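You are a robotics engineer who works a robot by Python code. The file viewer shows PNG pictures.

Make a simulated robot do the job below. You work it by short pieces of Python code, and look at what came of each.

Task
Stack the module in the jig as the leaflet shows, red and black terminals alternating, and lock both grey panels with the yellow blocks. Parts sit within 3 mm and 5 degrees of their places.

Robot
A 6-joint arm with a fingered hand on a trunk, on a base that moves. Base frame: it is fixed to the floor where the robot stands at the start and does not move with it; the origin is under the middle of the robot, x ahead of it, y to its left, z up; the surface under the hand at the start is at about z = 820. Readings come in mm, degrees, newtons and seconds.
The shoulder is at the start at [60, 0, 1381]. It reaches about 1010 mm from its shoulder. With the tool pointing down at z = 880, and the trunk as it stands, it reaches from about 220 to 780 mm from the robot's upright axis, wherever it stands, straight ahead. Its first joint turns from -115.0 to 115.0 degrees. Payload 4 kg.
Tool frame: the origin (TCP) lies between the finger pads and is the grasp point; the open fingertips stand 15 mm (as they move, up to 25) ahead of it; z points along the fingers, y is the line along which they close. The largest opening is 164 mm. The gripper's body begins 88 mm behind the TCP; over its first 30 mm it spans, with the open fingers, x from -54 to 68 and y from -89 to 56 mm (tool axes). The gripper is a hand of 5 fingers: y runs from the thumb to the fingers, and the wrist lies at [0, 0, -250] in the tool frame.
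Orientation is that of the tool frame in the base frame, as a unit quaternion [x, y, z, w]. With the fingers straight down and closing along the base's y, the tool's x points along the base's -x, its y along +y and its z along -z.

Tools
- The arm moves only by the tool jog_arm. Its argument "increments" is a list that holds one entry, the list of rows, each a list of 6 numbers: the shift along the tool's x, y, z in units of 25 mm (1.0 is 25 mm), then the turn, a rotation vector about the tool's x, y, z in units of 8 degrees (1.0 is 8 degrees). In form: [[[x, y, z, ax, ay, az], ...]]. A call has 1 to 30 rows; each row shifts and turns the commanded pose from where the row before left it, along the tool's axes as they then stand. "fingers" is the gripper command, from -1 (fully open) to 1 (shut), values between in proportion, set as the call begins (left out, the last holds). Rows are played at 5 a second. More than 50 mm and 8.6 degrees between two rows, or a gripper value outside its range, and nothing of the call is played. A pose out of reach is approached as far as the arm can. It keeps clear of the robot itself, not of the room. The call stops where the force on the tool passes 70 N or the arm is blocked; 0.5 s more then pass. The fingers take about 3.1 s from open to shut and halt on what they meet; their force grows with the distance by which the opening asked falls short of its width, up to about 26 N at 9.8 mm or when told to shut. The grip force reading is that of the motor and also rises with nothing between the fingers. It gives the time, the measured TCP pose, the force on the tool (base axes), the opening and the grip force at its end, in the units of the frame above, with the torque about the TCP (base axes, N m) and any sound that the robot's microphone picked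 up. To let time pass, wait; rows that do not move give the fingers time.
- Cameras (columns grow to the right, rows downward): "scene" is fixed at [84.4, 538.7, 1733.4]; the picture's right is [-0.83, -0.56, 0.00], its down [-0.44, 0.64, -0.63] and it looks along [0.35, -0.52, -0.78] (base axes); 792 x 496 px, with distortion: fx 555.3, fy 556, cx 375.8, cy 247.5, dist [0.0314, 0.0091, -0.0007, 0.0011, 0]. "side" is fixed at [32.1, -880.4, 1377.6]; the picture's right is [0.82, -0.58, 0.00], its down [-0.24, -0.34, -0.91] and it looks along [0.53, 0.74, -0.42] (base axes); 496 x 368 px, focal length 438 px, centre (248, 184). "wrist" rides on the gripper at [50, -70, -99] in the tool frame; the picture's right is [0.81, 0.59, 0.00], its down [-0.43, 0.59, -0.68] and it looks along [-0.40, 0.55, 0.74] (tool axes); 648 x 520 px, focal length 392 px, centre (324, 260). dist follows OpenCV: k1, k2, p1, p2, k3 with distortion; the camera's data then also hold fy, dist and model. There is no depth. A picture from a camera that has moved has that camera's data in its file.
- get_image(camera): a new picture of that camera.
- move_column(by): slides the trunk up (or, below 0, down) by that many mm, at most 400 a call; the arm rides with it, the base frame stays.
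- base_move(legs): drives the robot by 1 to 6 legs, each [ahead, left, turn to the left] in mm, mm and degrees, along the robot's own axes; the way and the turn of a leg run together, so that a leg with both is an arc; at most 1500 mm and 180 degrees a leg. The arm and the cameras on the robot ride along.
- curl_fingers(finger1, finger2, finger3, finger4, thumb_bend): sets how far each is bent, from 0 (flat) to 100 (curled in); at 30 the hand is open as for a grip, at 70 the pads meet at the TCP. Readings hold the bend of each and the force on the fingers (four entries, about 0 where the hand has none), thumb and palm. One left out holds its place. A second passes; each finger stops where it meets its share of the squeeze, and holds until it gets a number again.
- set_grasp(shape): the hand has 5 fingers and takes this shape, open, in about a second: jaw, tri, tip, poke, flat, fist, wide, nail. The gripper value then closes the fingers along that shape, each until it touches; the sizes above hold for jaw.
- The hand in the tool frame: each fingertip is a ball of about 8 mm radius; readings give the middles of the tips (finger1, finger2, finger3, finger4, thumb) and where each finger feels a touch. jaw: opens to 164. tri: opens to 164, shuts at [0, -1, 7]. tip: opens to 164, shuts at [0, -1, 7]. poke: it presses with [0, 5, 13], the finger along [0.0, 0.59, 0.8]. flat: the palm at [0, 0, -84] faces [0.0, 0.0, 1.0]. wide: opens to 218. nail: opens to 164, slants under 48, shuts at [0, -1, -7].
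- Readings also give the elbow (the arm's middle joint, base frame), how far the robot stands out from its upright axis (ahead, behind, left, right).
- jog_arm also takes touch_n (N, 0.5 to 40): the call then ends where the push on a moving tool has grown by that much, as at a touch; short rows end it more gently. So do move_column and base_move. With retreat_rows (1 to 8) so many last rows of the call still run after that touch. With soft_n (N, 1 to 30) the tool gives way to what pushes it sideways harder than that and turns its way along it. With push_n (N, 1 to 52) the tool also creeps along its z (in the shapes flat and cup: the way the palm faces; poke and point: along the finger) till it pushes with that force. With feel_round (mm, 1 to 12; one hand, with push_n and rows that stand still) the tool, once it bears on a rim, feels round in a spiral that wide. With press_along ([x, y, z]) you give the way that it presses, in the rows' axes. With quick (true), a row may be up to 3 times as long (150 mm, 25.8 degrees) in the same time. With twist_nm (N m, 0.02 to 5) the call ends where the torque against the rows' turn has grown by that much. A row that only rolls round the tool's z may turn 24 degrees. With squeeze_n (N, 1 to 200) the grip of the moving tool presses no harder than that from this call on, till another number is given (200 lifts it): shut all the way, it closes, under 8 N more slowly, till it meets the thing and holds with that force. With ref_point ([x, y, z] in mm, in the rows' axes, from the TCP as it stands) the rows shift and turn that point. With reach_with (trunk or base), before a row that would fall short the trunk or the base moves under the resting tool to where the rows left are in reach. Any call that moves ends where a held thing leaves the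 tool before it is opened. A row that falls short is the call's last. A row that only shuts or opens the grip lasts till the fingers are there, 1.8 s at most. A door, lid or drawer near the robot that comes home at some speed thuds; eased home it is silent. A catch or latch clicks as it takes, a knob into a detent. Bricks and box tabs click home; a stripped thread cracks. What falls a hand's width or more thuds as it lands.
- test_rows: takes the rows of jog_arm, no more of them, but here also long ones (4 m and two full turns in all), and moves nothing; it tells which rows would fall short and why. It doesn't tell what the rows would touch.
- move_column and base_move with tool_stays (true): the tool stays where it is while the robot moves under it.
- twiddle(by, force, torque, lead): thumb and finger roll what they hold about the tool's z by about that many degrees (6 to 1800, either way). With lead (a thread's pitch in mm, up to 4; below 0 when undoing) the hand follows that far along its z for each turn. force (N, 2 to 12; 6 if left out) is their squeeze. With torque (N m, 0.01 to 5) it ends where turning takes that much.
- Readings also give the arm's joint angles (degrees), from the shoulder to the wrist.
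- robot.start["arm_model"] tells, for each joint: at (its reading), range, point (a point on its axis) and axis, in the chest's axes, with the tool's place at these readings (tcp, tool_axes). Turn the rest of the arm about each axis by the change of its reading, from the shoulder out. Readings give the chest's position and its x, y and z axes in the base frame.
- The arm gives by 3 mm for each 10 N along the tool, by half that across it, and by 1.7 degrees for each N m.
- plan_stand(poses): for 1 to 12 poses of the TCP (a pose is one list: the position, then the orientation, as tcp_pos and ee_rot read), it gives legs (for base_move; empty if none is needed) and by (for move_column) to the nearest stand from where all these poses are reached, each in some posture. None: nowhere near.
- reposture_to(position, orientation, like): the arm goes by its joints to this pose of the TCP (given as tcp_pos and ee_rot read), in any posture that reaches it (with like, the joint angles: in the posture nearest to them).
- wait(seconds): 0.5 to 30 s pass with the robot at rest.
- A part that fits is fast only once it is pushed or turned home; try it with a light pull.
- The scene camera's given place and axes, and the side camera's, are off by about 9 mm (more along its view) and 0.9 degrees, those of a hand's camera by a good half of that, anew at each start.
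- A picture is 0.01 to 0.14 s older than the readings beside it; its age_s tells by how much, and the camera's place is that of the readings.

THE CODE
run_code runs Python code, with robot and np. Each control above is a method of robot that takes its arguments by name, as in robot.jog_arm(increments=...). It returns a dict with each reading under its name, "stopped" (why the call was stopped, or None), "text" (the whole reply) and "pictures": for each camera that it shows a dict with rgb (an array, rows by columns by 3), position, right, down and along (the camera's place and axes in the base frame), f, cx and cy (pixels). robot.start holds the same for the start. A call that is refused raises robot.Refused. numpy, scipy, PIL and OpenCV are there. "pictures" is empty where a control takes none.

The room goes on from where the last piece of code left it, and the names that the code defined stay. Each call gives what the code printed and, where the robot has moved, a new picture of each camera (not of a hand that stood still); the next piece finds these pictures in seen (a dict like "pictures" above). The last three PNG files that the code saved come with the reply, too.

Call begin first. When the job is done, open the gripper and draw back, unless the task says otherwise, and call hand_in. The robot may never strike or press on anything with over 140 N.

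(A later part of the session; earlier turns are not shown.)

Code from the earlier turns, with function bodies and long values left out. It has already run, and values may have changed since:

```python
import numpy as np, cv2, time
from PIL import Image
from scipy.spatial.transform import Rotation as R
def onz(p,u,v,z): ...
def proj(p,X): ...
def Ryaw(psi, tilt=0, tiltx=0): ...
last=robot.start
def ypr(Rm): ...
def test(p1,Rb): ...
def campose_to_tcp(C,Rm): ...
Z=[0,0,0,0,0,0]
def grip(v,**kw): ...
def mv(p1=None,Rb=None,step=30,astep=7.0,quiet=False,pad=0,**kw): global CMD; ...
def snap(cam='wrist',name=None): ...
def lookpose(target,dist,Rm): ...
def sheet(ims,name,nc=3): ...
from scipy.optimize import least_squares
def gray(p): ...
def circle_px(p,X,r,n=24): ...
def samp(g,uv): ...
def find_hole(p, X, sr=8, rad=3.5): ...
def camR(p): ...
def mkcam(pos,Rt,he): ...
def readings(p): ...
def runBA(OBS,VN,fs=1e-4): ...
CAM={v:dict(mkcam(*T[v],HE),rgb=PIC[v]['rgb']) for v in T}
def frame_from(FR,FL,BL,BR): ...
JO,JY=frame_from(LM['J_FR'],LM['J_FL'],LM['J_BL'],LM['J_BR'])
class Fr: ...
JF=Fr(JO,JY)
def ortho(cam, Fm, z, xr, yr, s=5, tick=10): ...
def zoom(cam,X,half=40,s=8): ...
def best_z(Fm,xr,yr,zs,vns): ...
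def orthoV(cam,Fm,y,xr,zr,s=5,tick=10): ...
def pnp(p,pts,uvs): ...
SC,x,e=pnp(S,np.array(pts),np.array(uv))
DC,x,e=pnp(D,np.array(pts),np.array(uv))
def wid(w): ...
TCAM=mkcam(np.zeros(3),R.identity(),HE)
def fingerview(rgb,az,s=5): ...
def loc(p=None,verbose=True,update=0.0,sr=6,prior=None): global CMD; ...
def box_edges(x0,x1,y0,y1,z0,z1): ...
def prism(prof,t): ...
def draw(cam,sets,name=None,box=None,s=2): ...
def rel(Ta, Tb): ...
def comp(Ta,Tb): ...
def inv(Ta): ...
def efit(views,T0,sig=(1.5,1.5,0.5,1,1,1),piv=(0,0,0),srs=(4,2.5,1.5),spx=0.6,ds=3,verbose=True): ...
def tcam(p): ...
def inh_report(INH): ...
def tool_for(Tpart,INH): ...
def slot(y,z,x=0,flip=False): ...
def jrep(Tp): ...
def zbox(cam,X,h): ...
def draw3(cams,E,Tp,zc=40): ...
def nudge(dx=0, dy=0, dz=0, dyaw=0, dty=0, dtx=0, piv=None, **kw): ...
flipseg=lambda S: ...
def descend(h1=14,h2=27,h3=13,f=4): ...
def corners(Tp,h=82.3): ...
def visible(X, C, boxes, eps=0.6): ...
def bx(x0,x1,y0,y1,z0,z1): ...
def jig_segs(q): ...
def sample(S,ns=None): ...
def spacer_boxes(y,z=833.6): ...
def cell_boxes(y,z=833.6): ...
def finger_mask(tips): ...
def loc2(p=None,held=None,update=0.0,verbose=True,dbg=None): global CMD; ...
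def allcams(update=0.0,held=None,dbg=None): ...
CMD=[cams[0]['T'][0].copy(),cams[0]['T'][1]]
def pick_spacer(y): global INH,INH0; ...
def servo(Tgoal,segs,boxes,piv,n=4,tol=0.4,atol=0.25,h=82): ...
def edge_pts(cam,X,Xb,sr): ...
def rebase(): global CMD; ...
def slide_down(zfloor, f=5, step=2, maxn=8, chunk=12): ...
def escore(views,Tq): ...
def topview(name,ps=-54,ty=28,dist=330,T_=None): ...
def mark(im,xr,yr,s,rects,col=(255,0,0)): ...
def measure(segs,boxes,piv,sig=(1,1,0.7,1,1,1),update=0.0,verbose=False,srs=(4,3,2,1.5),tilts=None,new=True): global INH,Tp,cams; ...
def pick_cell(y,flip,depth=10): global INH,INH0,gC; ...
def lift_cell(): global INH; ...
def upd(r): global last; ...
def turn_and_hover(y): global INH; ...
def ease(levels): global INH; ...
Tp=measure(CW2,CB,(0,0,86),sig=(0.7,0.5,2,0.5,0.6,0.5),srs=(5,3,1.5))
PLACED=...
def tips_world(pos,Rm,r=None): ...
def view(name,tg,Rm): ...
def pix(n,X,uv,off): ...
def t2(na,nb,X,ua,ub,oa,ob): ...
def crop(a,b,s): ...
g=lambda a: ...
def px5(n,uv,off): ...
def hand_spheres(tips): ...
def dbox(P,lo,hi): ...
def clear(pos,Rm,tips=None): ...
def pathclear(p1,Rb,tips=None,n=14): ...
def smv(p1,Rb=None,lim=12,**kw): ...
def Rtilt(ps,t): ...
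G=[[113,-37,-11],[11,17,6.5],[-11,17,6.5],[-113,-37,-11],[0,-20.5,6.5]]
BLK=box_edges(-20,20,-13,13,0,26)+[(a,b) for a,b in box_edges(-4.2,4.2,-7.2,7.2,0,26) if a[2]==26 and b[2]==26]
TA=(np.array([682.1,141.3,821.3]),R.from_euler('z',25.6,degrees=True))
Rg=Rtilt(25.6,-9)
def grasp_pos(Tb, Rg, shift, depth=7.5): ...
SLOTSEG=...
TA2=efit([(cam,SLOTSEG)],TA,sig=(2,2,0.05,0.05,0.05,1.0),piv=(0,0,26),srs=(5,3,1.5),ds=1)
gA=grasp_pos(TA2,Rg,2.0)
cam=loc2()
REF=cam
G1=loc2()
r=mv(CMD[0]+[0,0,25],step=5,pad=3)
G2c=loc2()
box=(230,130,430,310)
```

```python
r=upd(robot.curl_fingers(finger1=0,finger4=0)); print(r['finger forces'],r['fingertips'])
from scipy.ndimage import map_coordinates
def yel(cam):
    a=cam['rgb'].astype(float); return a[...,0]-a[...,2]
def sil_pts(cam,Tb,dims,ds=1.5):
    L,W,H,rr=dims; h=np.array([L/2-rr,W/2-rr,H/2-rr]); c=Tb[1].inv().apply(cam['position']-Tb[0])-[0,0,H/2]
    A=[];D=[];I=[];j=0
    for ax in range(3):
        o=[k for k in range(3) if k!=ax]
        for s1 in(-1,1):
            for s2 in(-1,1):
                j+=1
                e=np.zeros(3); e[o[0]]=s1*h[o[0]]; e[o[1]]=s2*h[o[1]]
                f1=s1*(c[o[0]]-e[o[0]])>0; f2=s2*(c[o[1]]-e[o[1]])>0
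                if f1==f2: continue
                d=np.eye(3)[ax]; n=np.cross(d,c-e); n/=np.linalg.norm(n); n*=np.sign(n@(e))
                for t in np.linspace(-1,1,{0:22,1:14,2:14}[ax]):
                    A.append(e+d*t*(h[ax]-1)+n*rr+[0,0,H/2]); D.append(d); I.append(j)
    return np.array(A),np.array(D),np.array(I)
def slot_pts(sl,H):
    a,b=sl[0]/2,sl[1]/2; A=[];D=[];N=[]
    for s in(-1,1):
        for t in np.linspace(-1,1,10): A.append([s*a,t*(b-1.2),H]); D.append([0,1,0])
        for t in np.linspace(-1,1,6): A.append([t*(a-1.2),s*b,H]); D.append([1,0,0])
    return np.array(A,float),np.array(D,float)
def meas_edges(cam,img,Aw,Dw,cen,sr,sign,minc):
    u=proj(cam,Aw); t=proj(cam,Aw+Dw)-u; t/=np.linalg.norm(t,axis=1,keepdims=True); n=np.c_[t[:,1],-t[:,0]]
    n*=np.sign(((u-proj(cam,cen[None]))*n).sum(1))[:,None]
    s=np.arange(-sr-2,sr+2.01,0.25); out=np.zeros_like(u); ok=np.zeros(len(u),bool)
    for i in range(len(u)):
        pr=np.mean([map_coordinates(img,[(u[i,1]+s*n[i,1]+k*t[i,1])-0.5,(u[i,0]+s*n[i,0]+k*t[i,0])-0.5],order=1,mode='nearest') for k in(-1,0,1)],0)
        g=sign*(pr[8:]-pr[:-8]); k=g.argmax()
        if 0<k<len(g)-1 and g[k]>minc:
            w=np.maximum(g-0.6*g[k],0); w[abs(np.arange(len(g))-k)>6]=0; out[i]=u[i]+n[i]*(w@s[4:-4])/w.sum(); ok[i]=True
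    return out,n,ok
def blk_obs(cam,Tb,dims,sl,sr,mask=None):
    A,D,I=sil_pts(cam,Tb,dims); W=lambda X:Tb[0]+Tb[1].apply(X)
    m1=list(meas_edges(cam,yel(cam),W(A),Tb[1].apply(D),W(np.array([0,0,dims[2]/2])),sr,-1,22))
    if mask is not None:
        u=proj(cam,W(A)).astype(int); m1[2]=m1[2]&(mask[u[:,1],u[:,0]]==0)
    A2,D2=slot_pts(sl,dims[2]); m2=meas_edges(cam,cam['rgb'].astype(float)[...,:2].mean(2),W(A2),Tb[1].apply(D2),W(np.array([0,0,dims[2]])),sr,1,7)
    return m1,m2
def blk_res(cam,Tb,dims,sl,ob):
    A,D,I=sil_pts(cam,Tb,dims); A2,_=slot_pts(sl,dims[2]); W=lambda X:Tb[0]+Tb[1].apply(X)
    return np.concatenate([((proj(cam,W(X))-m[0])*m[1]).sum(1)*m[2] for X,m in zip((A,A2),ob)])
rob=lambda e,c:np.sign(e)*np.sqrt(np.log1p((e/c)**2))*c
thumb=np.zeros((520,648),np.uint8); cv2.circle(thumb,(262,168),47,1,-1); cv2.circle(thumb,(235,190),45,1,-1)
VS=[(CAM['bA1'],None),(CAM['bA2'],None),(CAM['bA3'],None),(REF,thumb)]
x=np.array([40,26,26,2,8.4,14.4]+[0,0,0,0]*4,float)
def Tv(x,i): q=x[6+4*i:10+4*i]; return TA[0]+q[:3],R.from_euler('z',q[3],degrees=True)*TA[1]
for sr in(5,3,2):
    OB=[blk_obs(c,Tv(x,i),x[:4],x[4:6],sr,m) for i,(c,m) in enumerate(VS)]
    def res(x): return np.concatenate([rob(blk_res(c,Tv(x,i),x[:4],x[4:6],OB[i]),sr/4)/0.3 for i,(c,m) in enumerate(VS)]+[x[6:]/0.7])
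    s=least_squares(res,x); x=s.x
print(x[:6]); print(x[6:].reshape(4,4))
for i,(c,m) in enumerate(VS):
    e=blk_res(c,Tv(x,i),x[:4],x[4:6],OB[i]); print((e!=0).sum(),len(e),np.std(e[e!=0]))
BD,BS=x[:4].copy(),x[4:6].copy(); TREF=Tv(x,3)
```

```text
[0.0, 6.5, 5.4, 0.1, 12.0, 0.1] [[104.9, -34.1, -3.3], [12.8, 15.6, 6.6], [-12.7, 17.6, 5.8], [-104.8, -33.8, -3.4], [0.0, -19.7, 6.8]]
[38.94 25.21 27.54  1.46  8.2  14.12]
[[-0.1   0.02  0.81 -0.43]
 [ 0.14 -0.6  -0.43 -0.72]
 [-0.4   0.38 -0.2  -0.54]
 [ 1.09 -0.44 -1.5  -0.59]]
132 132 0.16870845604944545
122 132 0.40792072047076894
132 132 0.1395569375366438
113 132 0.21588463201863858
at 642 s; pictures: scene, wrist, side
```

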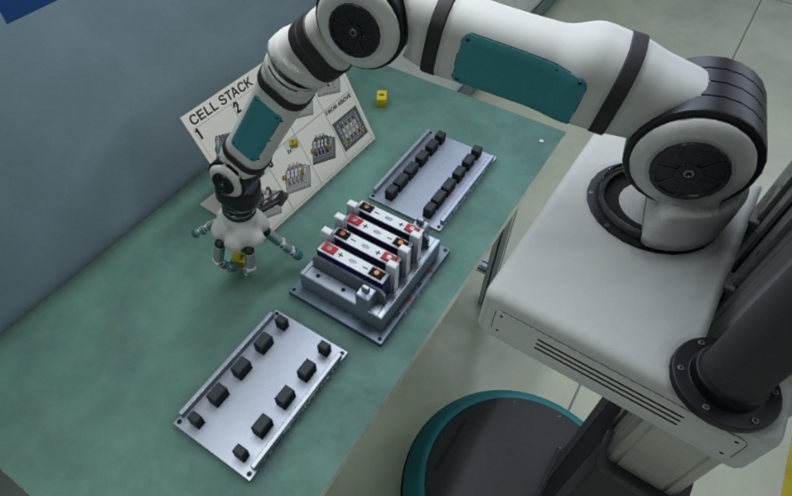

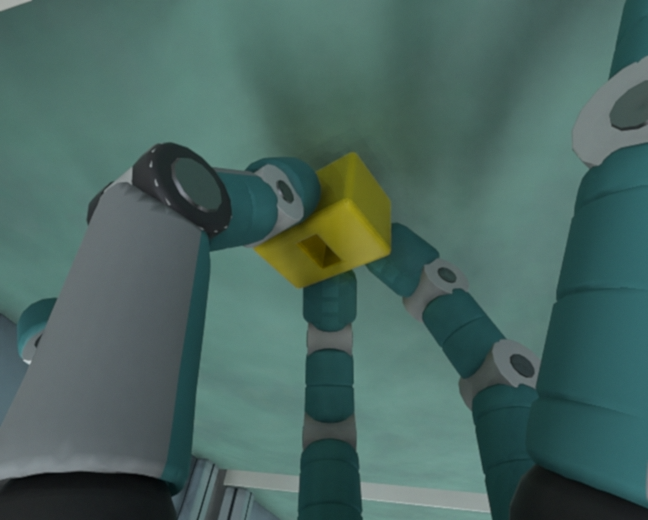

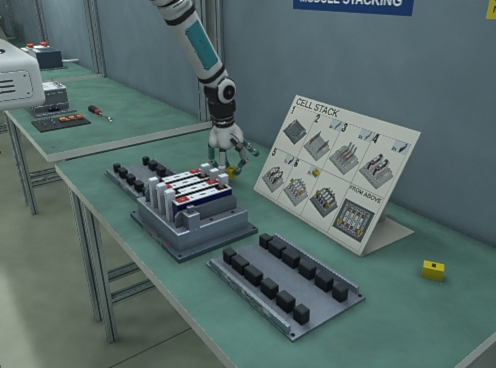

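```python
VS=[(CAM['bA1'],None),(CAM['bA2'],None),(CAM['bA3'],None),(REF,thumb),(CAM['top2'],None)]
nV=len(VS)
x=np.r_[39.5,25.6,27.8,1.5,8.3,14.3,0,0,-1.5,-0.5,np.zeros(4*nV)]
x[10+12:10+15]=[0.5,-0.3,0]
def Tv(x,i): q=x[10+4*i:14+4*i]+x[6:10]; return TA[0]+q[:3],R.from_euler('z',q[3],degrees=True)*TA[1]
for sr in(4,2.5,2):
    OB=[blk_obs(c,Tv(x,i),x[:4],x[4:6],sr if i<4 else 2,m) for i,(c,m) in enumerate(VS)]
    def res(x): return np.concatenate([rob(blk_res(c,Tv(x,i),x[:4],x[4:6],OB[i]),sr/4)/(0.8 if i<4 else 2) for i,(c,m) in enumerate(VS)]+[x[10:]/np.tile([0.5,0.5,0.5,0.15],nV)])
    s=least_squares(res,x); x=s.x
print(x[:6],'bottom',TA[0]+x[6:9],25.6+x[9]); print(x[10:].reshape(nV,4)); print('sd',np.sqrt(np.diag(np.linalg.inv(s.jac.T@s.jac)))[:10])
BD,BS=x[:4].copy(),x[4:6].copy(); TREF=Tv(x,3)
thumb2=np.zeros((520,648),np.uint8); cv2.circle(thumb2,(283,192),42,1,-1); cv2.circle(thumb2,(250,208),45,1,-1)
def blkfit(cam,T0,sig=(1,1,1,1,1,1),dims=None,sl=None,srs=(4,2.5,2),mask=thumb2,verbose=True):
    dims=BD if dims is None else dims; sl=BS if sl is None else sl; pv=np.array([0,0,20.])
    def Tx(x):
        dR=R.from_rotvec(np.radians(x[3:])); return comp(T0,(x[:3]+pv-dR.apply(pv),dR))
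    x=np.zeros(6)
    for sr in srs:
        ob=blk_obs(cam,Tx(x),dims,sl,sr,mask)
        s=least_squares(lambda x:np.r_[rob(blk_res(cam,Tx(x),dims,sl,ob),sr/4)/0.5,x/np.array(sig)],x); x=s.x
    e=blk_res(cam,Tx(x),dims,sl,ob)
    if verbose: print('blkfit',x,'n',(e!=0).sum(),'rms',round(np.std(e[e!=0]),2),'sd',np.sqrt(np.diag(np.linalg.inv(s.jac.T@s.jac))))
    return Tx(x)
I0=rel(REF['T'],TREF)
def irep(I): print('centre at ball height',I[0]+I[1].apply([0,0,BD[2]-7.5]),'bottom',I[0],'rot vs table',(I0[1].inv()*I[1]).as_euler('zyx',degrees=True))
irep(I0)
for c in (G1,G2c,snap('wrist')):
    I=blkfit(dict(TCAM,rgb=c['rgb']),I0); irep(I)
INH=I
```

```text
[39.36 25.52 27.77  1.57  8.28 14.26] bottom [682.49 141.58 819.15] 25.033400648938002
[[-0.5  -0.02  0.19  0.03]
 [-0.27 -0.12 -0.03 -0.04]
 [-0.02 -0.11  0.18  0.  ]
 [ 0.95  0.04 -0.29 -0.01]
 [-0.16  0.21 -0.06  0.01]]
sd [0.17 0.15 0.2  0.22 0.09 0.12 0.27 0.28 0.67 0.15]
centre at ball height [-2.22 -1.02  8.28] bottom [ 0.95 -0.97 28.29] rot vs table [ 0.  0. -0.]
blkfit [-0.06 -1.13  0.7   0.37 -0.19  0.46] n 102 rms 0.29 sd [0.08 0.1  0.11 0.23 0.17 0.24]
centre at ball height [-2.26 -2.15  7.58] bottom [ 0.84 -1.97 27.6 ] rot vs table [ 0.46 -0.19  0.37]
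blkfit [-0.05 -1.21  0.7   0.51 -0.48  0.59] n 101 rms 0.29 sd [0.08 0.1  0.11 0.23 0.17 0.24]
centre at ball height [-2.26 -2.23  7.58] bottom [ 0.74 -2.   27.62] rot vs table [ 0.6  -0.48  0.51]
blkfit [-0.04 -1.2   0.51 -0.09 -1.21  0.68] n 103 rms 0.31 sd [0.08 0.1  0.11 0.23 0.17 0.24]
centre at ball height [-2.25 -2.22  7.77] bottom [ 0.5  -2.2  27.85] rot vs table [ 0.68 -1.21 -0.09]
at 642 s; pictures: none, as the robot has not moved
```

```python
def bgoal(side,z,dx=0,dy=0): return JF.w([-51.85+dx,side*97.35+dy,z]),JF.R*R.from_euler('z',-90,degrees=True)
pt,Rt=tool_for(bgoal(1,945),INH); print(pt,ypr(Rt))
print('seated clearance',clear(*tool_for(bgoal(1,913.3),INH)))
r=smv([650,165,1010],quiet=True,step=20)
r=smv([pt[0]+20,pt[1]+20,1015],Rt,quiet=True,step=20)
r=smv(pt,Rt,step=8,pad=2,touch_n=4)
BB=[([-20,-13,0],[20,13,28])]
def bmeasure(verbose=True):
    global INH,cam,Tp
    cam=loc2(held=(INH,BB))
    INH=blkfit(dict(TCAM,rgb=cam['rgb']),INH,sig=(0.5,0.5,0.5,0.7,0.7,0.7),srs=(3,2),verbose=verbose); Tp=comp(cam['T'],INH)
    print('block bottom jig',JF.l(Tp[0]),'rot',(JF.R.inv()*Tp[1]*R.from_euler('z',90,degrees=True)).as_euler('zyx',degrees=True),'inh',INH[0])
    return Tp
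Tp=bmeasure()
BLK=box_edges(-BD[0]/2,BD[0]/2,-BD[1]/2,BD[1]/2,0,BD[2])
def tabE(side): return box_edges(-58.85,-44.85,side*97.35-4,side*97.35+4,913.3,929.2)
JT=(JF.w([0,0,0]),JF.R)
draw(cam,[(BLK,Tp,(255,0,0)),(tabE(1),JT,(0,255,255))],'a.png',box=(200,40,460,320),s=4);
```

```text
[415.18  93.03 972.66] [-88.77  -0.12  -7.79]
seated clearance {'leaflet': 285.3, 'foot': 279.9, 'table': 99.5, 'cells': 4.5, 'terms': 7.8, 'spacers': -2.5, 'jig': 15.8}
t 650.2 p [415.7  93.4 972.1] yaw,ty,tx [-88.47, -0.26, -7.62] F [-0.1, 0.5, -0.6] T [0.0, 0.01, 0.04] w 92.5 gf 12.4 stop None
loc2 ['J_FR', 'J_BL', 'H_L1', 'C_BR'] edges 251 inl 240 sd [0.13 0.12 0.15]
  tool [415.36  93.73 971.66] [-88.53  -0.39  -7.53] vs cmd [ 0.18  0.7  -1.    0.26 -0.24  0.28]
blkfit [-0.13 -0.46  0.68  0.02 -0.51 -0.3 ] n 103 rms 0.23 sd [0.08 0.1  0.11 0.22 0.16 0.22]
block bottom jig [-51.97  98.11 944.66] rot [-0.02 -0.27 -0.26] inh [ 0.36 -2.65 27.18]
at 650 s; pictures: scene, wrist, side, a.png
```

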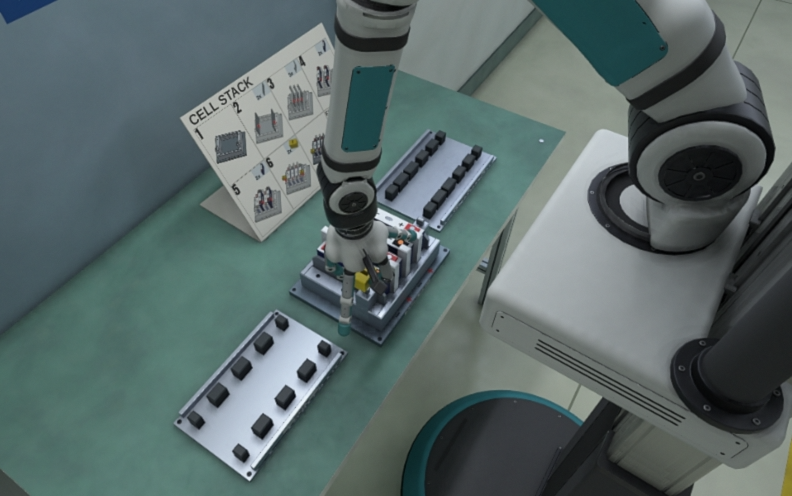

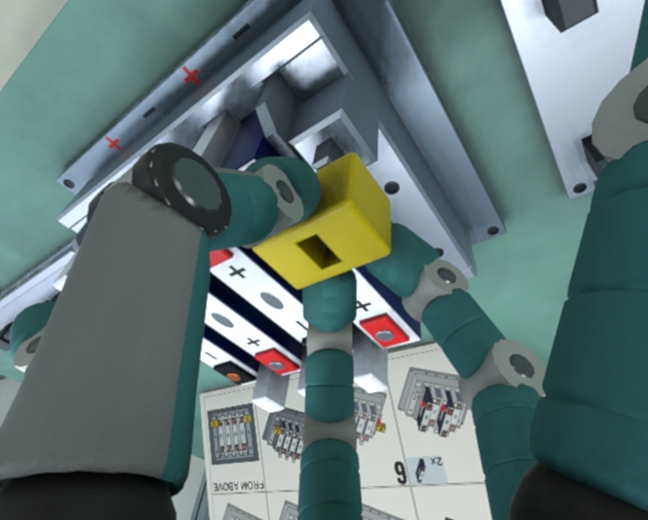

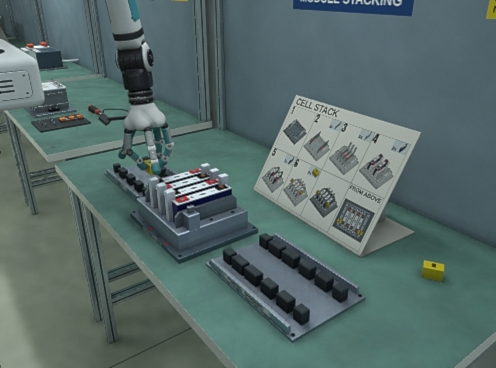

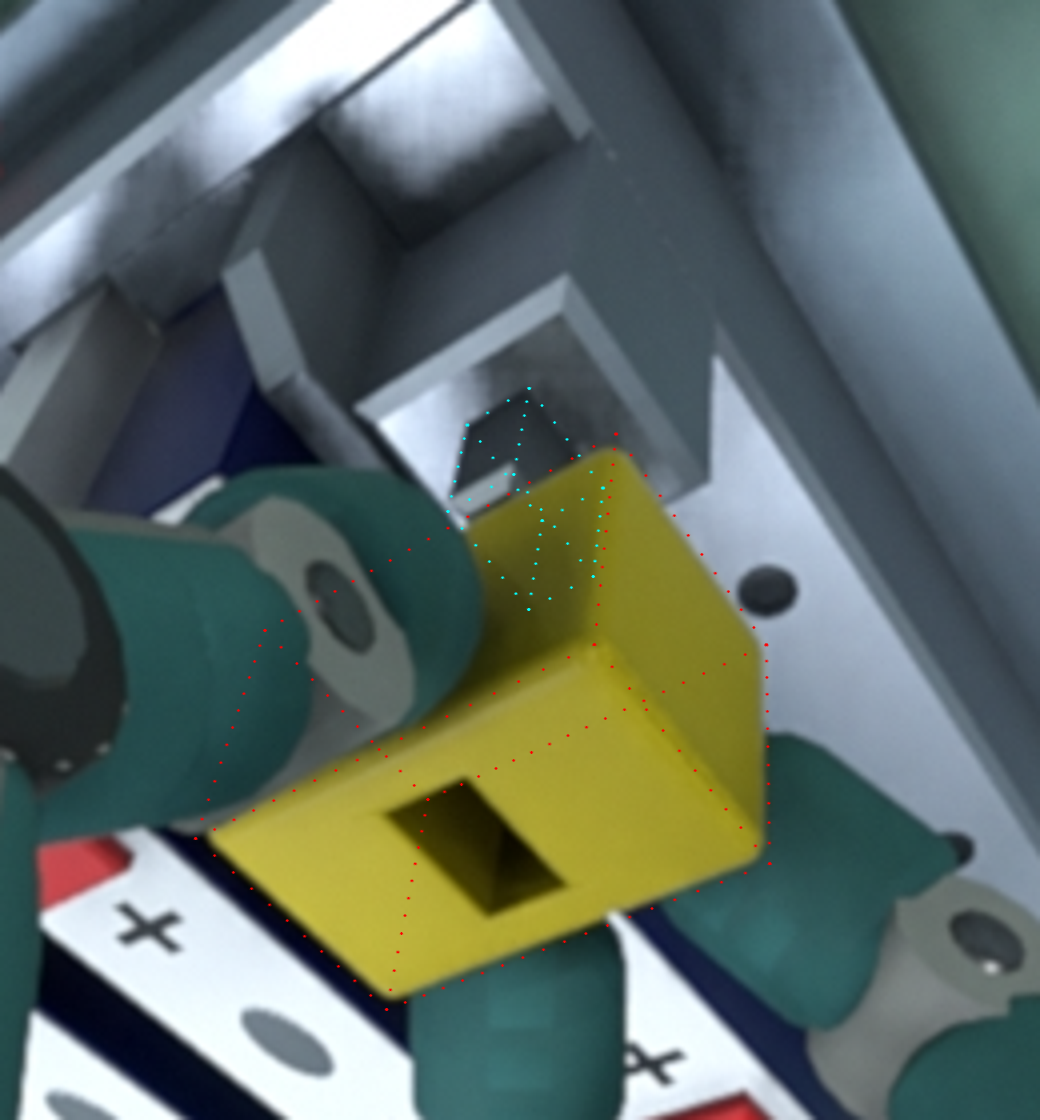

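```python
print(last['bend'],last['fingertips'])
for i in range(2):
    r=upd(robot.curl_fingers(finger1=0,finger4=0)); print(r['bend'],r['finger forces'],r['fingertips'])
print('seated clearance',clear(*tool_for(bgoal(1,913.3),INH)))
r=nudge(dx=-0.2,dy=-0.8,dz=-13,step=3,pad=3,touch_n=3)
Tp=bmeasure()
draw(cam,[(BLK,Tp,(255,0,0)),(tabE(1),JT,(0,255,255))],'a.png',box=(200,40,460,320),s=4);
```

```text
[12.0, 64.0, 64.0, 12.0, 63.0] [[106.1, -35.5, -5.7], [11.5, 16.8, 7.5], [-12.7, 17.6, 5.8], [-105.5, -34.3, -3.5], [0.0, -19.7, 6.8]]
[6.0, 64.0, 64.0, 6.0, 63.0] [0.0, 6.5, 5.3, 0.0, 11.9, 0.0] [[109.7, -35.8, -7.8], [11.5, 16.8, 7.5], [-12.7, 17.6, 5.8], [-109.4, -35.7, -7.9], [0.0, -19.7, 6.8]]
[1.0, 64.0, 64.0, 0.0, 63.0] [0.0, 6.5, 5.3, 0.0, 12.0, 0.0] [[112.0, -35.7, -10.6], [11.5, 16.8, 7.5], [-12.7, 17.6, 5.8], [-112.7, -35.6, -11.0], [0.0, -19.7, 6.8]]
seated clearance {'leaflet': 284.4, 'foot': 279.0, 'table': 100.9, 'cells': 4.0, 'terms': 7.9, 'spacers': 4.7, 'jig': 15.0}
t 653.8 p [415.7  92.7 959.7] yaw,ty,tx [-88.47, -0.26, -7.62] F [0.3, 0.2, -0.2] T [-0.05, 0.0, -0.05] w 98.6 gf 11.1 stop None
loc2 ['J_FR', 'J_BL', 'H_L1', 'C_BR'] edges 241 inl 224 sd [0.13 0.13 0.16]
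  tool [415.52  92.89 959.37] [-88.5   -0.44  -7.52] vs cmd [ 0.53  0.67 -0.29  0.27 -0.29  0.31]
blkfit [-0.08 -0.07  0.09 -0.02  0.1  -0.07] n 103 rms 0.23 sd [0.07 0.1  0.11 0.22 0.17 0.23]
block bottom jig [-51.88  97.38 932.45] rot [-0.06 -0.3  -0.14] inh [ 0.46 -2.73 27.07]
at 654 s; pictures: scene, wrist, side, a.png
```

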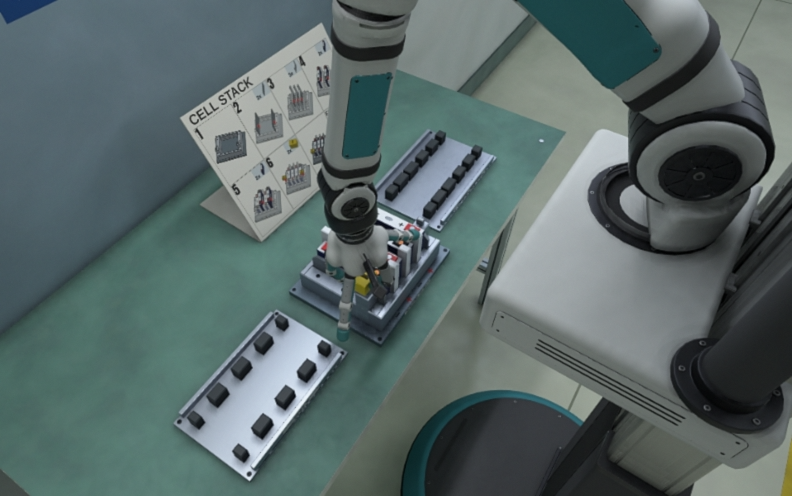

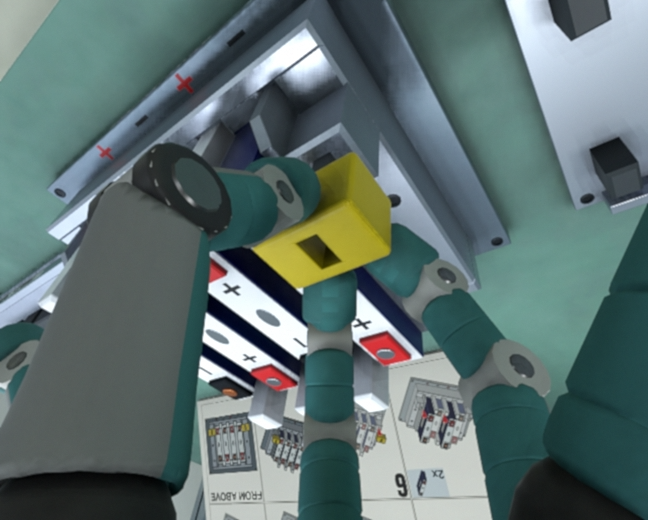

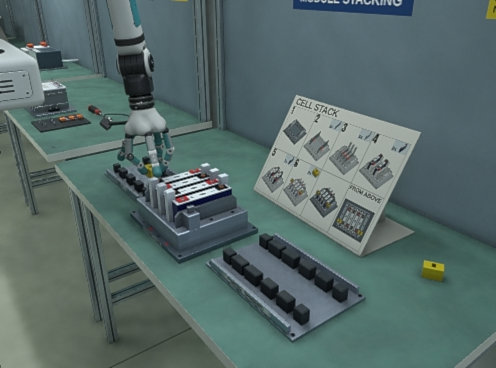

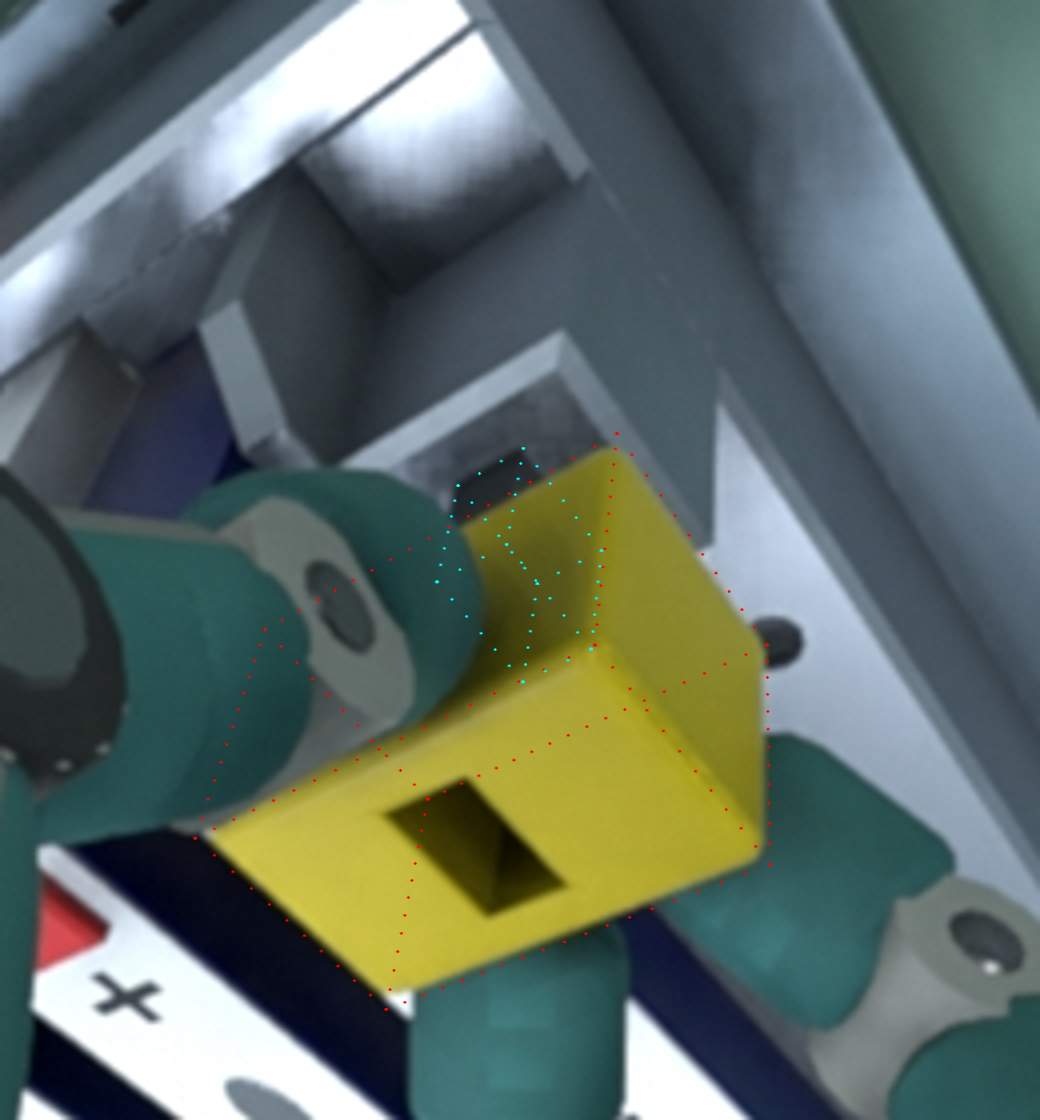

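```python
r=nudge(dx=-0.3,dy=0.1,dz=-8,step=1,pad=3,touch_n=3)
print(r.get('mean force'),r.get('sound'))
Tp=bmeasure()
```

```text
t 656.4 p [414.9  93.1 950.5] yaw,ty,tx [-88.47, -0.18, -7.54] F [-0.4, -0.1, 0.1] T [-0.02, 0.02, -0.01] w 98.6 gf 12.1 stop None
[-1.42, 0.45, -0.03] None
loc2 ['J_FR', 'J_BL', 'H_L1', 'C_BR'] edges 228 inl 213 sd [0.12 0.12 0.16]
  tool [415.13  93.07 950.71] [-88.52  -0.39  -7.54] vs cmd [ 0.44  0.75 -0.94  0.25 -0.24  0.28]
blkfit [ 0.17  0.25 -0.32 -0.56  0.39  0.39] n 102 rms 0.28 sd [0.08 0.11 0.13 0.22 0.19 0.24]
block bottom jig [-52.24  97.52 923.49] rot [0.3  0.31 0.22] inh [ 0.47 -2.68 27.39]
at 656 s; pictures: scene, wrist, side
```

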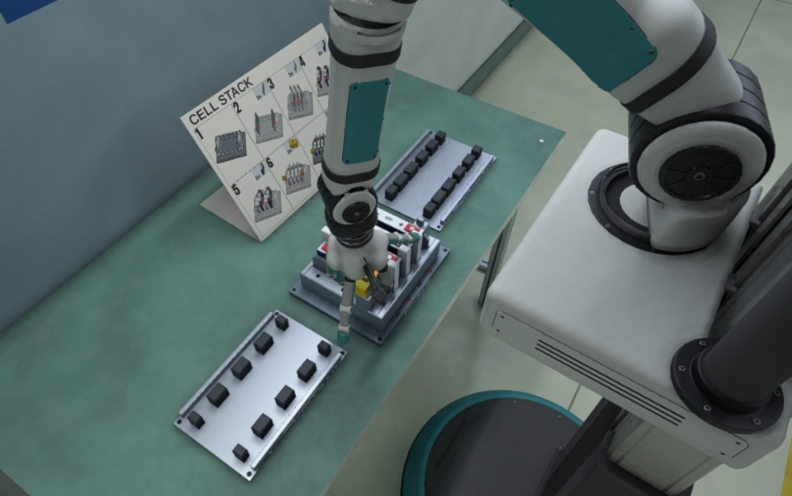

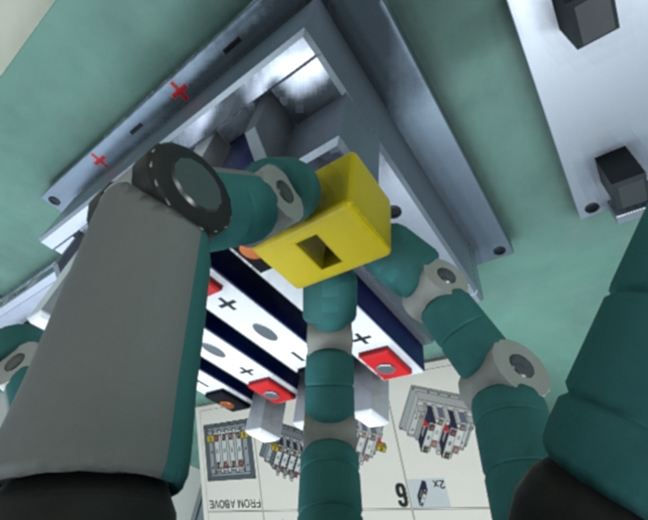

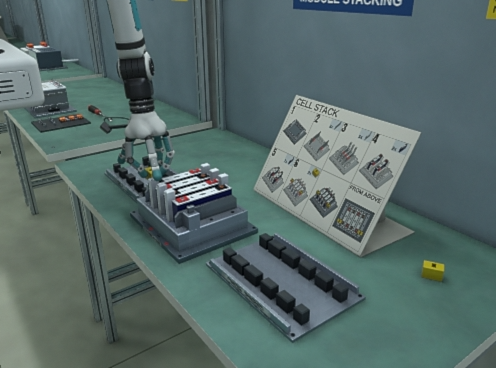

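```python
r=nudge(dx=-0.7,dy=0.1,dz=-5,step=1,pad=3,touch_n=4)
print(r.get('mean force'),r.get('sound'))
if not r['stopped']:
    for i in range(8):
        r=nudge(dz=-1.2,step=1.2,pad=3,touch_n=5,quiet=True)
        Fm=r.get('mean force') or r['force']
        print(round(CMD[0][2],1),r['tcp_pos'],Fm,r['stopped'],r['finger forces'],r.get('sound'))
        if r['stopped'] or Fm[2]>3.5: break
Tp=bmeasure()
```

```text
t 658.4 p [415.1  92.3 945.9] yaw,ty,tx [-88.47, -0.26, -7.62] F [0.0, 0.5, -0.6] T [0.0, -0.01, 0.0] w 98.6 gf 11.8 stop None
[0.03, -0.05, -0.08] None
945.5 [415.9, 92.1, 945.5] [-0.34, 0.14, -0.15] None [0.1, 6.3, 5.7, 0.0, 12.1, 0.0] None
944.3 [415.7, 93.4, 942.7] [-0.09, 0.03, -0.41] None [0.1, 6.3, 5.5, 0.1, 12.3, 0.1] None
943.1 [414.7, 92.9, 942.6] [-0.53, 0.09, -0.61] None [0.0, 6.1, 5.6, 0.0, 12.3, 0.0] None
941.9 [414.1, 92.6, 941.8] [-0.1, -0.1, -0.61] None [0.1, 6.3, 5.7, 0.0, 12.0, 0.0] None
940.7 [415.2, 92.3, 939.9] [-0.21, -0.42, 1.21] None [0.0, 6.3, 5.8, 0.0, 12.2, 0.0] None
940.0 [415.4, 92.3, 940.0] [-1.9, -1.1, 1.4] stopped in row 3: the force on the tool changed by as much as was asked; the commanded pose now lies on the row's line, as far along as the tool got [0.1, 6.5, 5.9, 0.1, 12.9, 0.0] None
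loc2 ['J_FR', 'J_BL', 'C_BR'] edges 222 inl 198 sd [0.12 0.12 0.16]
  tool [414.76  93.22 940.98] [-88.46  -0.42  -7.56] vs cmd [-0.64  0.92  0.98 -0.02 -0.23  0.04]
blkfit [ 0.14 -0.12  0.35  0.38 -0.37 -0.36] n 104 rms 0.31 sd [0.09 0.12 0.13 0.24 0.18 0.24]
block bottom jig [-52.58  97.4  914.1 ] rot [-0.   -0.09 -0.16] inh [ 0.15 -2.66 27.09]
at 666 s; pictures: scene, wrist, side
```

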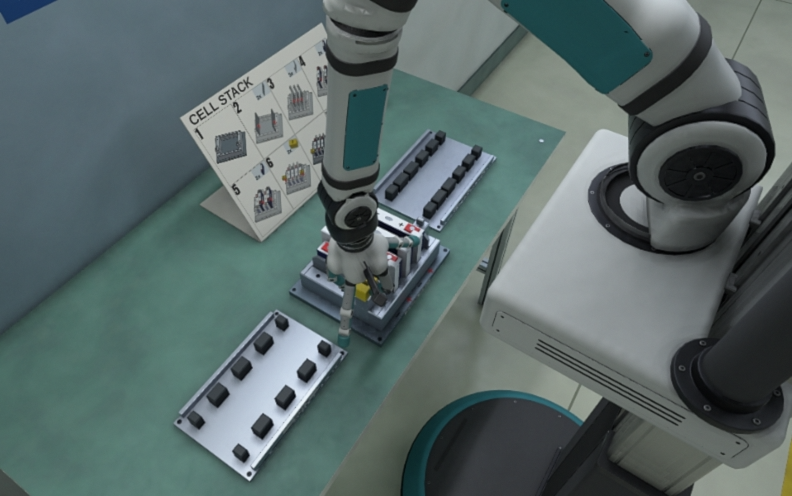

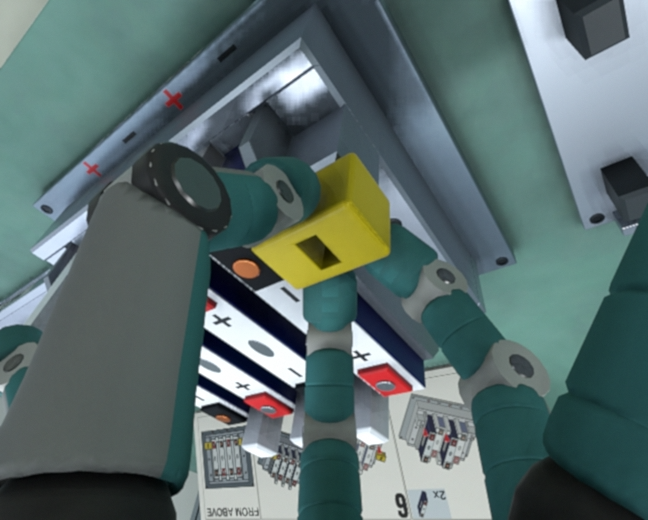

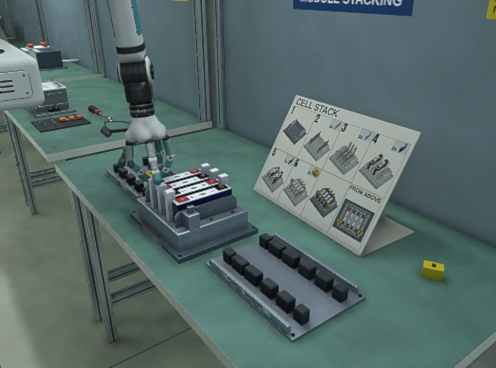

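```python
r=nudge(dz=-1.5,step=0.75,pad=4,touch_n=9)
print(r.get('mean force'),r.get('sound'),r['finger forces'])
Tp=bmeasure(False)
r=nudge(dz=1.8,step=1,pad=3,quiet=True); print(r.get('mean force'))
r=upd(robot.curl_fingers(finger2=61,finger3=61,thumb_bend=61,finger1=0,finger4=0))
print(r['stopped'],r['bend'],r['finger forces'],r['fingertips'],r['force'])
print(clear(*CMD))
```

```text
t 666.9 p [415.5  92.2 939.5] yaw,ty,tx [-88.47, -0.26, -7.62] F [-1.6, 0.3, 5.3] T [-0.03, 0.01, 0.04] w 98.6 gf 12.8 stop None
[-1.59, -0.23, 5.35] None [0.1, 6.3, 5.9, 0.0, 13.9, 0.0]
loc2 ['J_FR', 'J_BL', 'C_BR'] edges 220 inl 196 sd [0.12 0.12 0.16]
  tool [414.85  93.1  940.42] [-88.46  -0.47  -7.56] vs cmd [-0.55  0.8   1.92 -0.02 -0.29  0.05]
block bottom jig [-52.62  97.4  914.02] rot [-0.08 -0.14 -0.22] inh [ 0.21 -2.81 26.59]
[-2.03, 0.5, 0.14]
None [2.0, 61.0, 61.0, 0.0, 61.0] [0.1, 0.0, 0.0, 0.0, 0.1, 0.0] [[111.1, -36.2, -10.7], [15.0, 20.7, 6.7], [-16.0, 22.0, 5.4], [-114.7, -37.0, -12.3], [-0.1, -25.7, 6.7]] [0.8, -0.6, -0.6]
{'leaflet': 280.9, 'foot': 275.5, 'table': 101.2, 'cells': 1.7, 'terms': 7.4, 'spacers': 7.5, 'jig': 15.5}
at 669 s; pictures: scene, wrist, side
```

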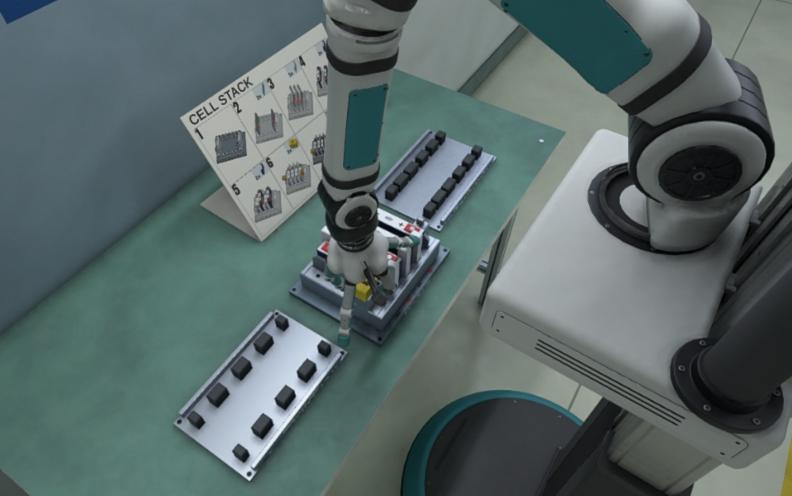

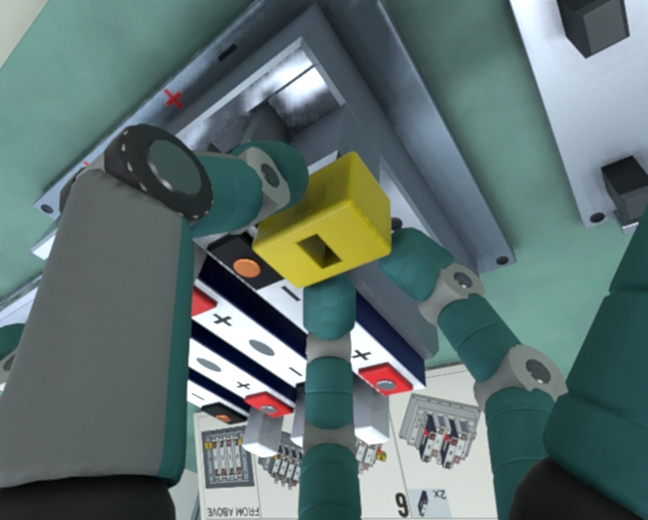

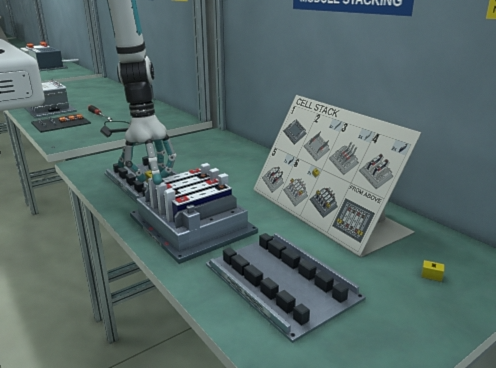

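```python
r=nudge(dz=22,step=3,touch_n=4,pad=1); assert not r['stopped']
r=smv(CMD[0]+[20,-20,90],Ryaw(-54),step=20,pad=1,lim=8)
PLACED+=[([-64.9,77.4,913.3],[-38.9,117.3,941.2])]
sc=dict(SC,rgb=snap('scene')['rgb']); dc=dict(DC,rgb=snap('side')['rgb'])
BBp=np.array([768,-490,835.])
Image.fromarray(np.hstack([draw(c,[],box=zbox(c,BBp,22),s=14) for c in(sc,dc)])).save('a.png')
print([zbox(c,BBp,22) for c in(sc,dc)])
print(last['stands out'],last['joint angles'],last['chest position'])
```

```text
t 671.3 p [415.3  93.  962.1] yaw,ty,tx [-88.47, -0.26, -7.62] F [-0.5, 0.0, -0.5] T [0.01, -0.03, 0.02] w 98.2 gf 0.1 stop None
t 673.3 p [ 434.2   73.3 1053.9] yaw,ty,tx [-54.36, -0.26, -0.0] F [0.0, -1.3, -0.5] T [0.01, -0.05, 0.03] w 98.2 gf 0.0 stop None
[(np.int64(360), np.int64(76), np.int64(404), np.int64(120)), (np.int64(410), np.int64(248), np.int64(454), np.int64(292))]
[503.0, 308.0, 308.0, 308.0] [-10.8, 29.0, 0.0, 131.2, -0.1, 19.4, -24.9] [2.0, 1.7, 1381.2]
at 673 s; pictures: scene, wrist, side, a.png
```

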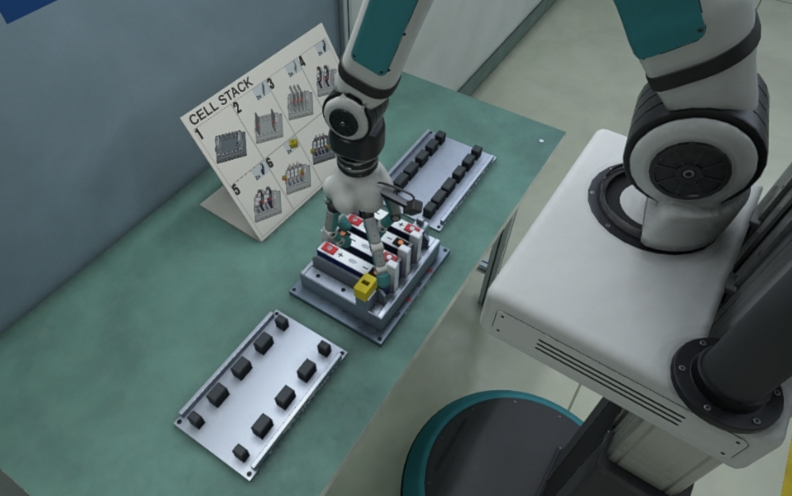

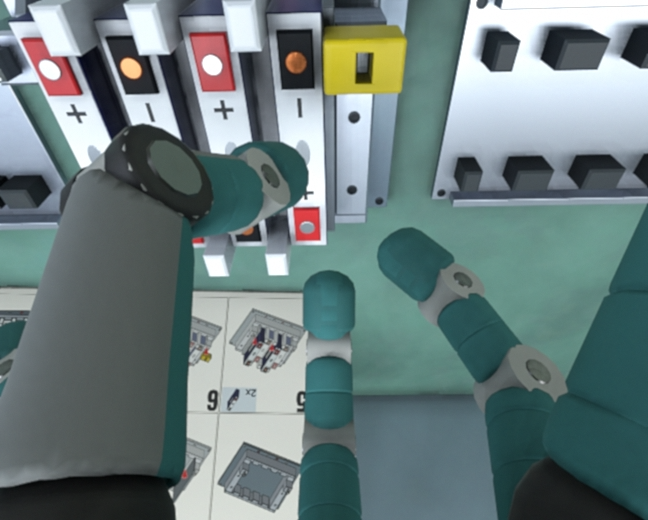

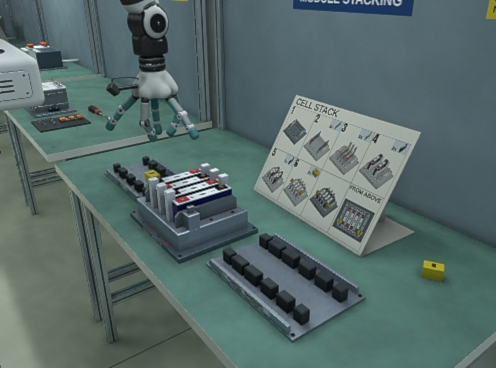

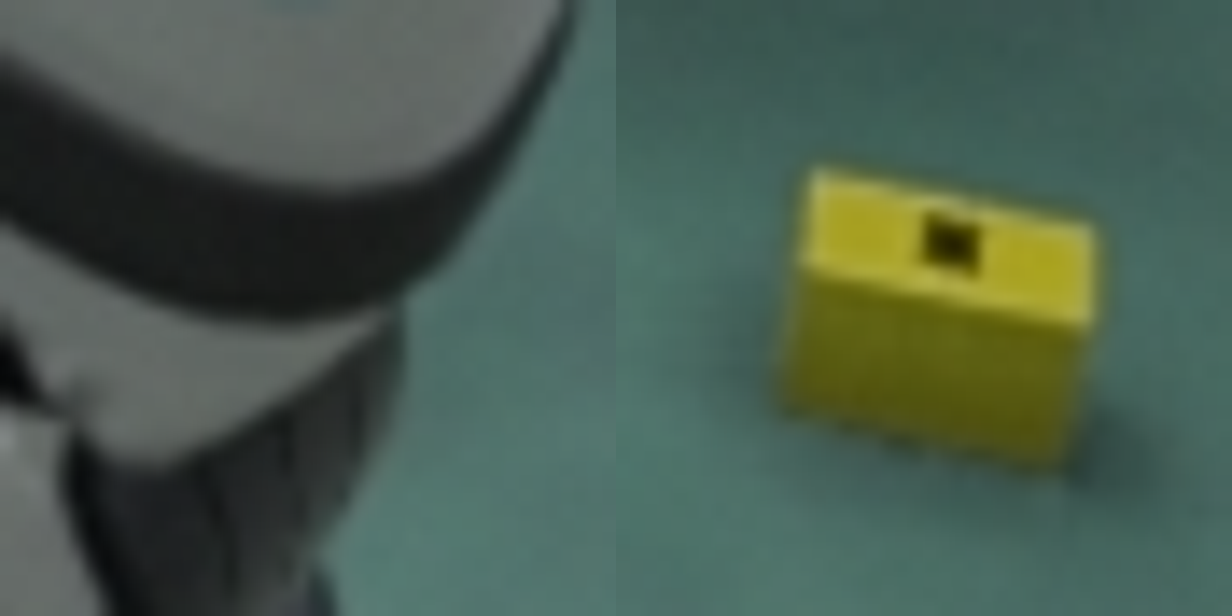

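```python
C4=np.array([onz(dc,410+(u-616)/14,248+v/14,847.5) for u,v in [(812,168),(1100,222),(1090,326),(800,268)]])
print(C4, C4.mean(0)); d=C4[1]-C4[0]+C4[2]-C4[3]; yB=np.degrees(np.arctan2(d[1],d[0])); print(yB,np.linalg.norm(d)/2)
cB=C4.mean(0)
for ps in (yB,yB-180):
    Rg=Rtilt(ps,9); g=np.array([cB[0],cB[1],848])
    print(ps,clear(g,Rg,G))
    poses=[list(g)+list(Rg.as_quat()),list(g+[0,0,90])+list(Rg.as_quat())]
    print(robot.plan_stand(poses=poses)['text'])
    pt,Rt=JF.w([-50,-99.3,941]),Rtilt(JY-90,9)
    print(robot.plan_stand(poses=poses+[list(pt)+list(Rt.as_quat())])['text'])
    print(test(g,Rg))
# table front edge and surroundings from the scene picture
for u in [(565,132),(500,215),(420,345),(325,495),(352,55)]: print(u,onz(sc,*u,820))
for u in [(55,162),(245,367)]: print(u,onz(dc,*u,820))
```

```text
[[ 769.54 -466.62  847.5 ]
 [ 791.78 -499.63  847.5 ]
 [ 767.43 -513.8   847.5 ]
 [ 746.04 -481.08  847.5 ]] [ 768.7  -490.28  847.5 ]
-56.427137878659956 39.449738116580924
-56.427137878659956 {'leaflet': 68.0, 'foot': 71.8, 'table': 9.4, 'cells': 354.7, 'terms': 361.9, 'spacers': 377.1, 'jig': 292.0}
legs: [[300.0, -225.0, 0.0]]
by: 0.0
legs: [[150.0, -300.0, 0.0], [0.0, 0.0, -30.0]]
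by: -100.0
would fall short: row 12, 13, 14, 15, 16 (row 12: the arm is stretched; short by 21.0 mm and 0.0 degrees; no clear posture reaches the last pose from here; it does with the base 141.0 mm ahead and -141.0 to the left and the trunk moved by -300.0; with reach_with the robot looks for a place from which the rows are in reach)
fingertips at the last pose, as now bent (base frame): [[681.0, -420.0, 873.0], [780.0, -464.0, 840.0], [797.0, -490.0, 837.0], [804.0, -602.0, 838.0], [749.0, -503.0, 839.0]]
-236.42713787865995 {'leaflet': 13.5, 'foot': 10.8, 'table': 9.4, 'cells': 343.3, 'terms': 355.5, 'spacers': 362.1, 'jig': 277.1}
legs: [[225.0, -225.0, 0.0]]
by: 0.0
legs: [[150.0, -300.0, 0.0]]
by: 0.0
would fall short: row 16, 17, 18, 19, 20, 21, 22, 23 (row 16: joint 6 at its end (1 is at the shoulder); short by 11.0 mm and 3.0 degrees; no clear posture reaches the last pose from here; it does with the base 141.0 mm ahead and -141.0 to the left; with reach_with the robot looks for a place from which the rows are in reach)
fingertips at the last pose, as now bent (base frame): [[861.0, -560.0, 873.0], [762.0, -515.0, 841.0], [745.0, -489.0, 837.0], [738.0, -376.0, 839.0], [793.0, -476.0, 839.0]]
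(565, 132) [ 314.81 -653.01  820.  ]
(500, 215) [ 321.68 -301.92  820.  ]
(420, 345) [296.66  79.91 820.  ]
(325, 495) [280.95 390.12 820.  ]
(352, 55) [ 973.   -630.88  820.  ]
(55, 162) [288.52 657.02 820.  ]
(245, 367) [ 318.46 -460.62  820.  ]
at 673 s; pictures: scene, wrist, side
```

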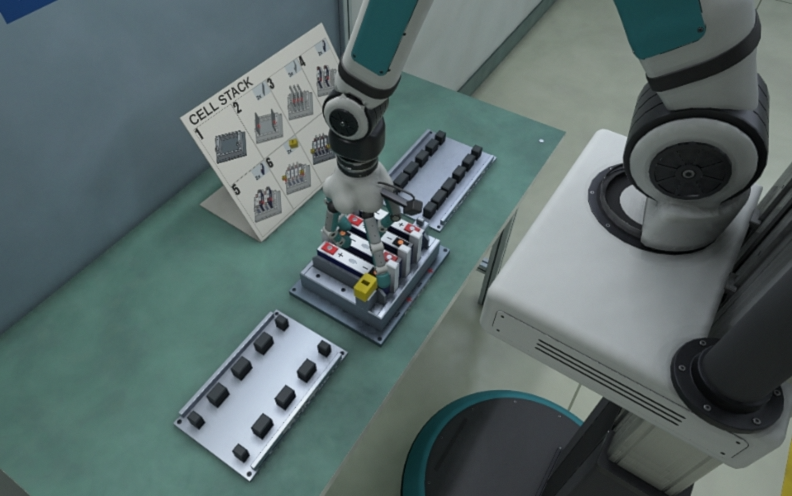

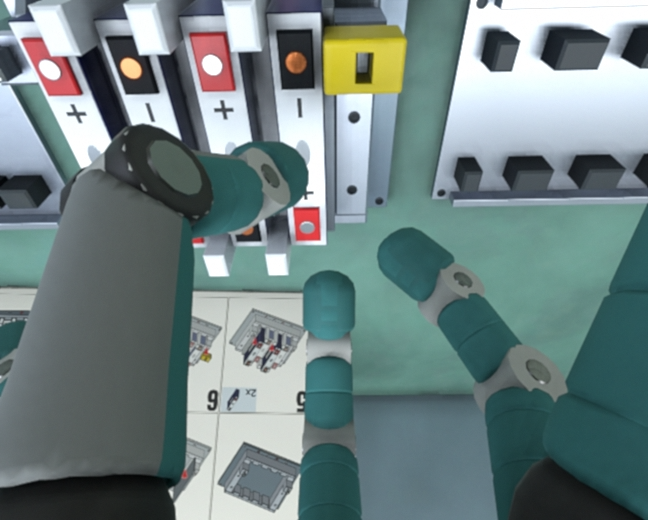

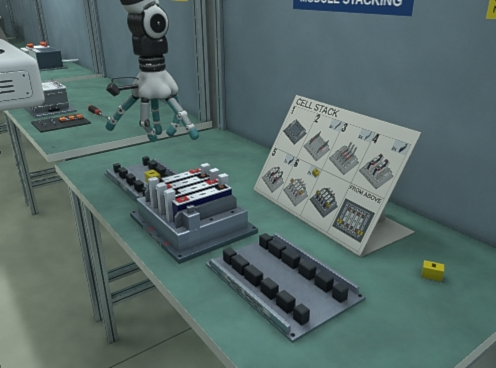

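```python
for u in [(485,268),(478,265),(470,88),(555,2)]: print(u,onz(sc,*u,0))
r=upd(robot.set_grasp(shape='wide'))
r=smv([400,-230,1080],Ryaw(-110),step=25,quiet=True)
r=smv([330,-330,1060],Ryaw(-175),step=25,pad=2)
p=snap('wrist','floorR'); print(p['position'],p['along'])
```

```text
(485, 268) [ 465.19 -769.02    0.  ]
(478, 265) [ 494.69 -766.65    0.  ]
(470, 88) [ 1078.87 -1774.26     0.  ]
(555, 2) [ 1069.5  -2840.78     0.  ]
t 680.5 p [ 328.4 -330.7 1058.3] yaw,ty,tx [-175.3, -0.11, 0.23] F [-0.5, -0.9, 0.0] T [0.03, -0.01, 0.01] w 216.4 gf 0.0 stop None
[ 373.  -256.7 1159.1] [-0.35 -0.58 -0.74]
at 681 s; pictures: scene, wrist, side
```

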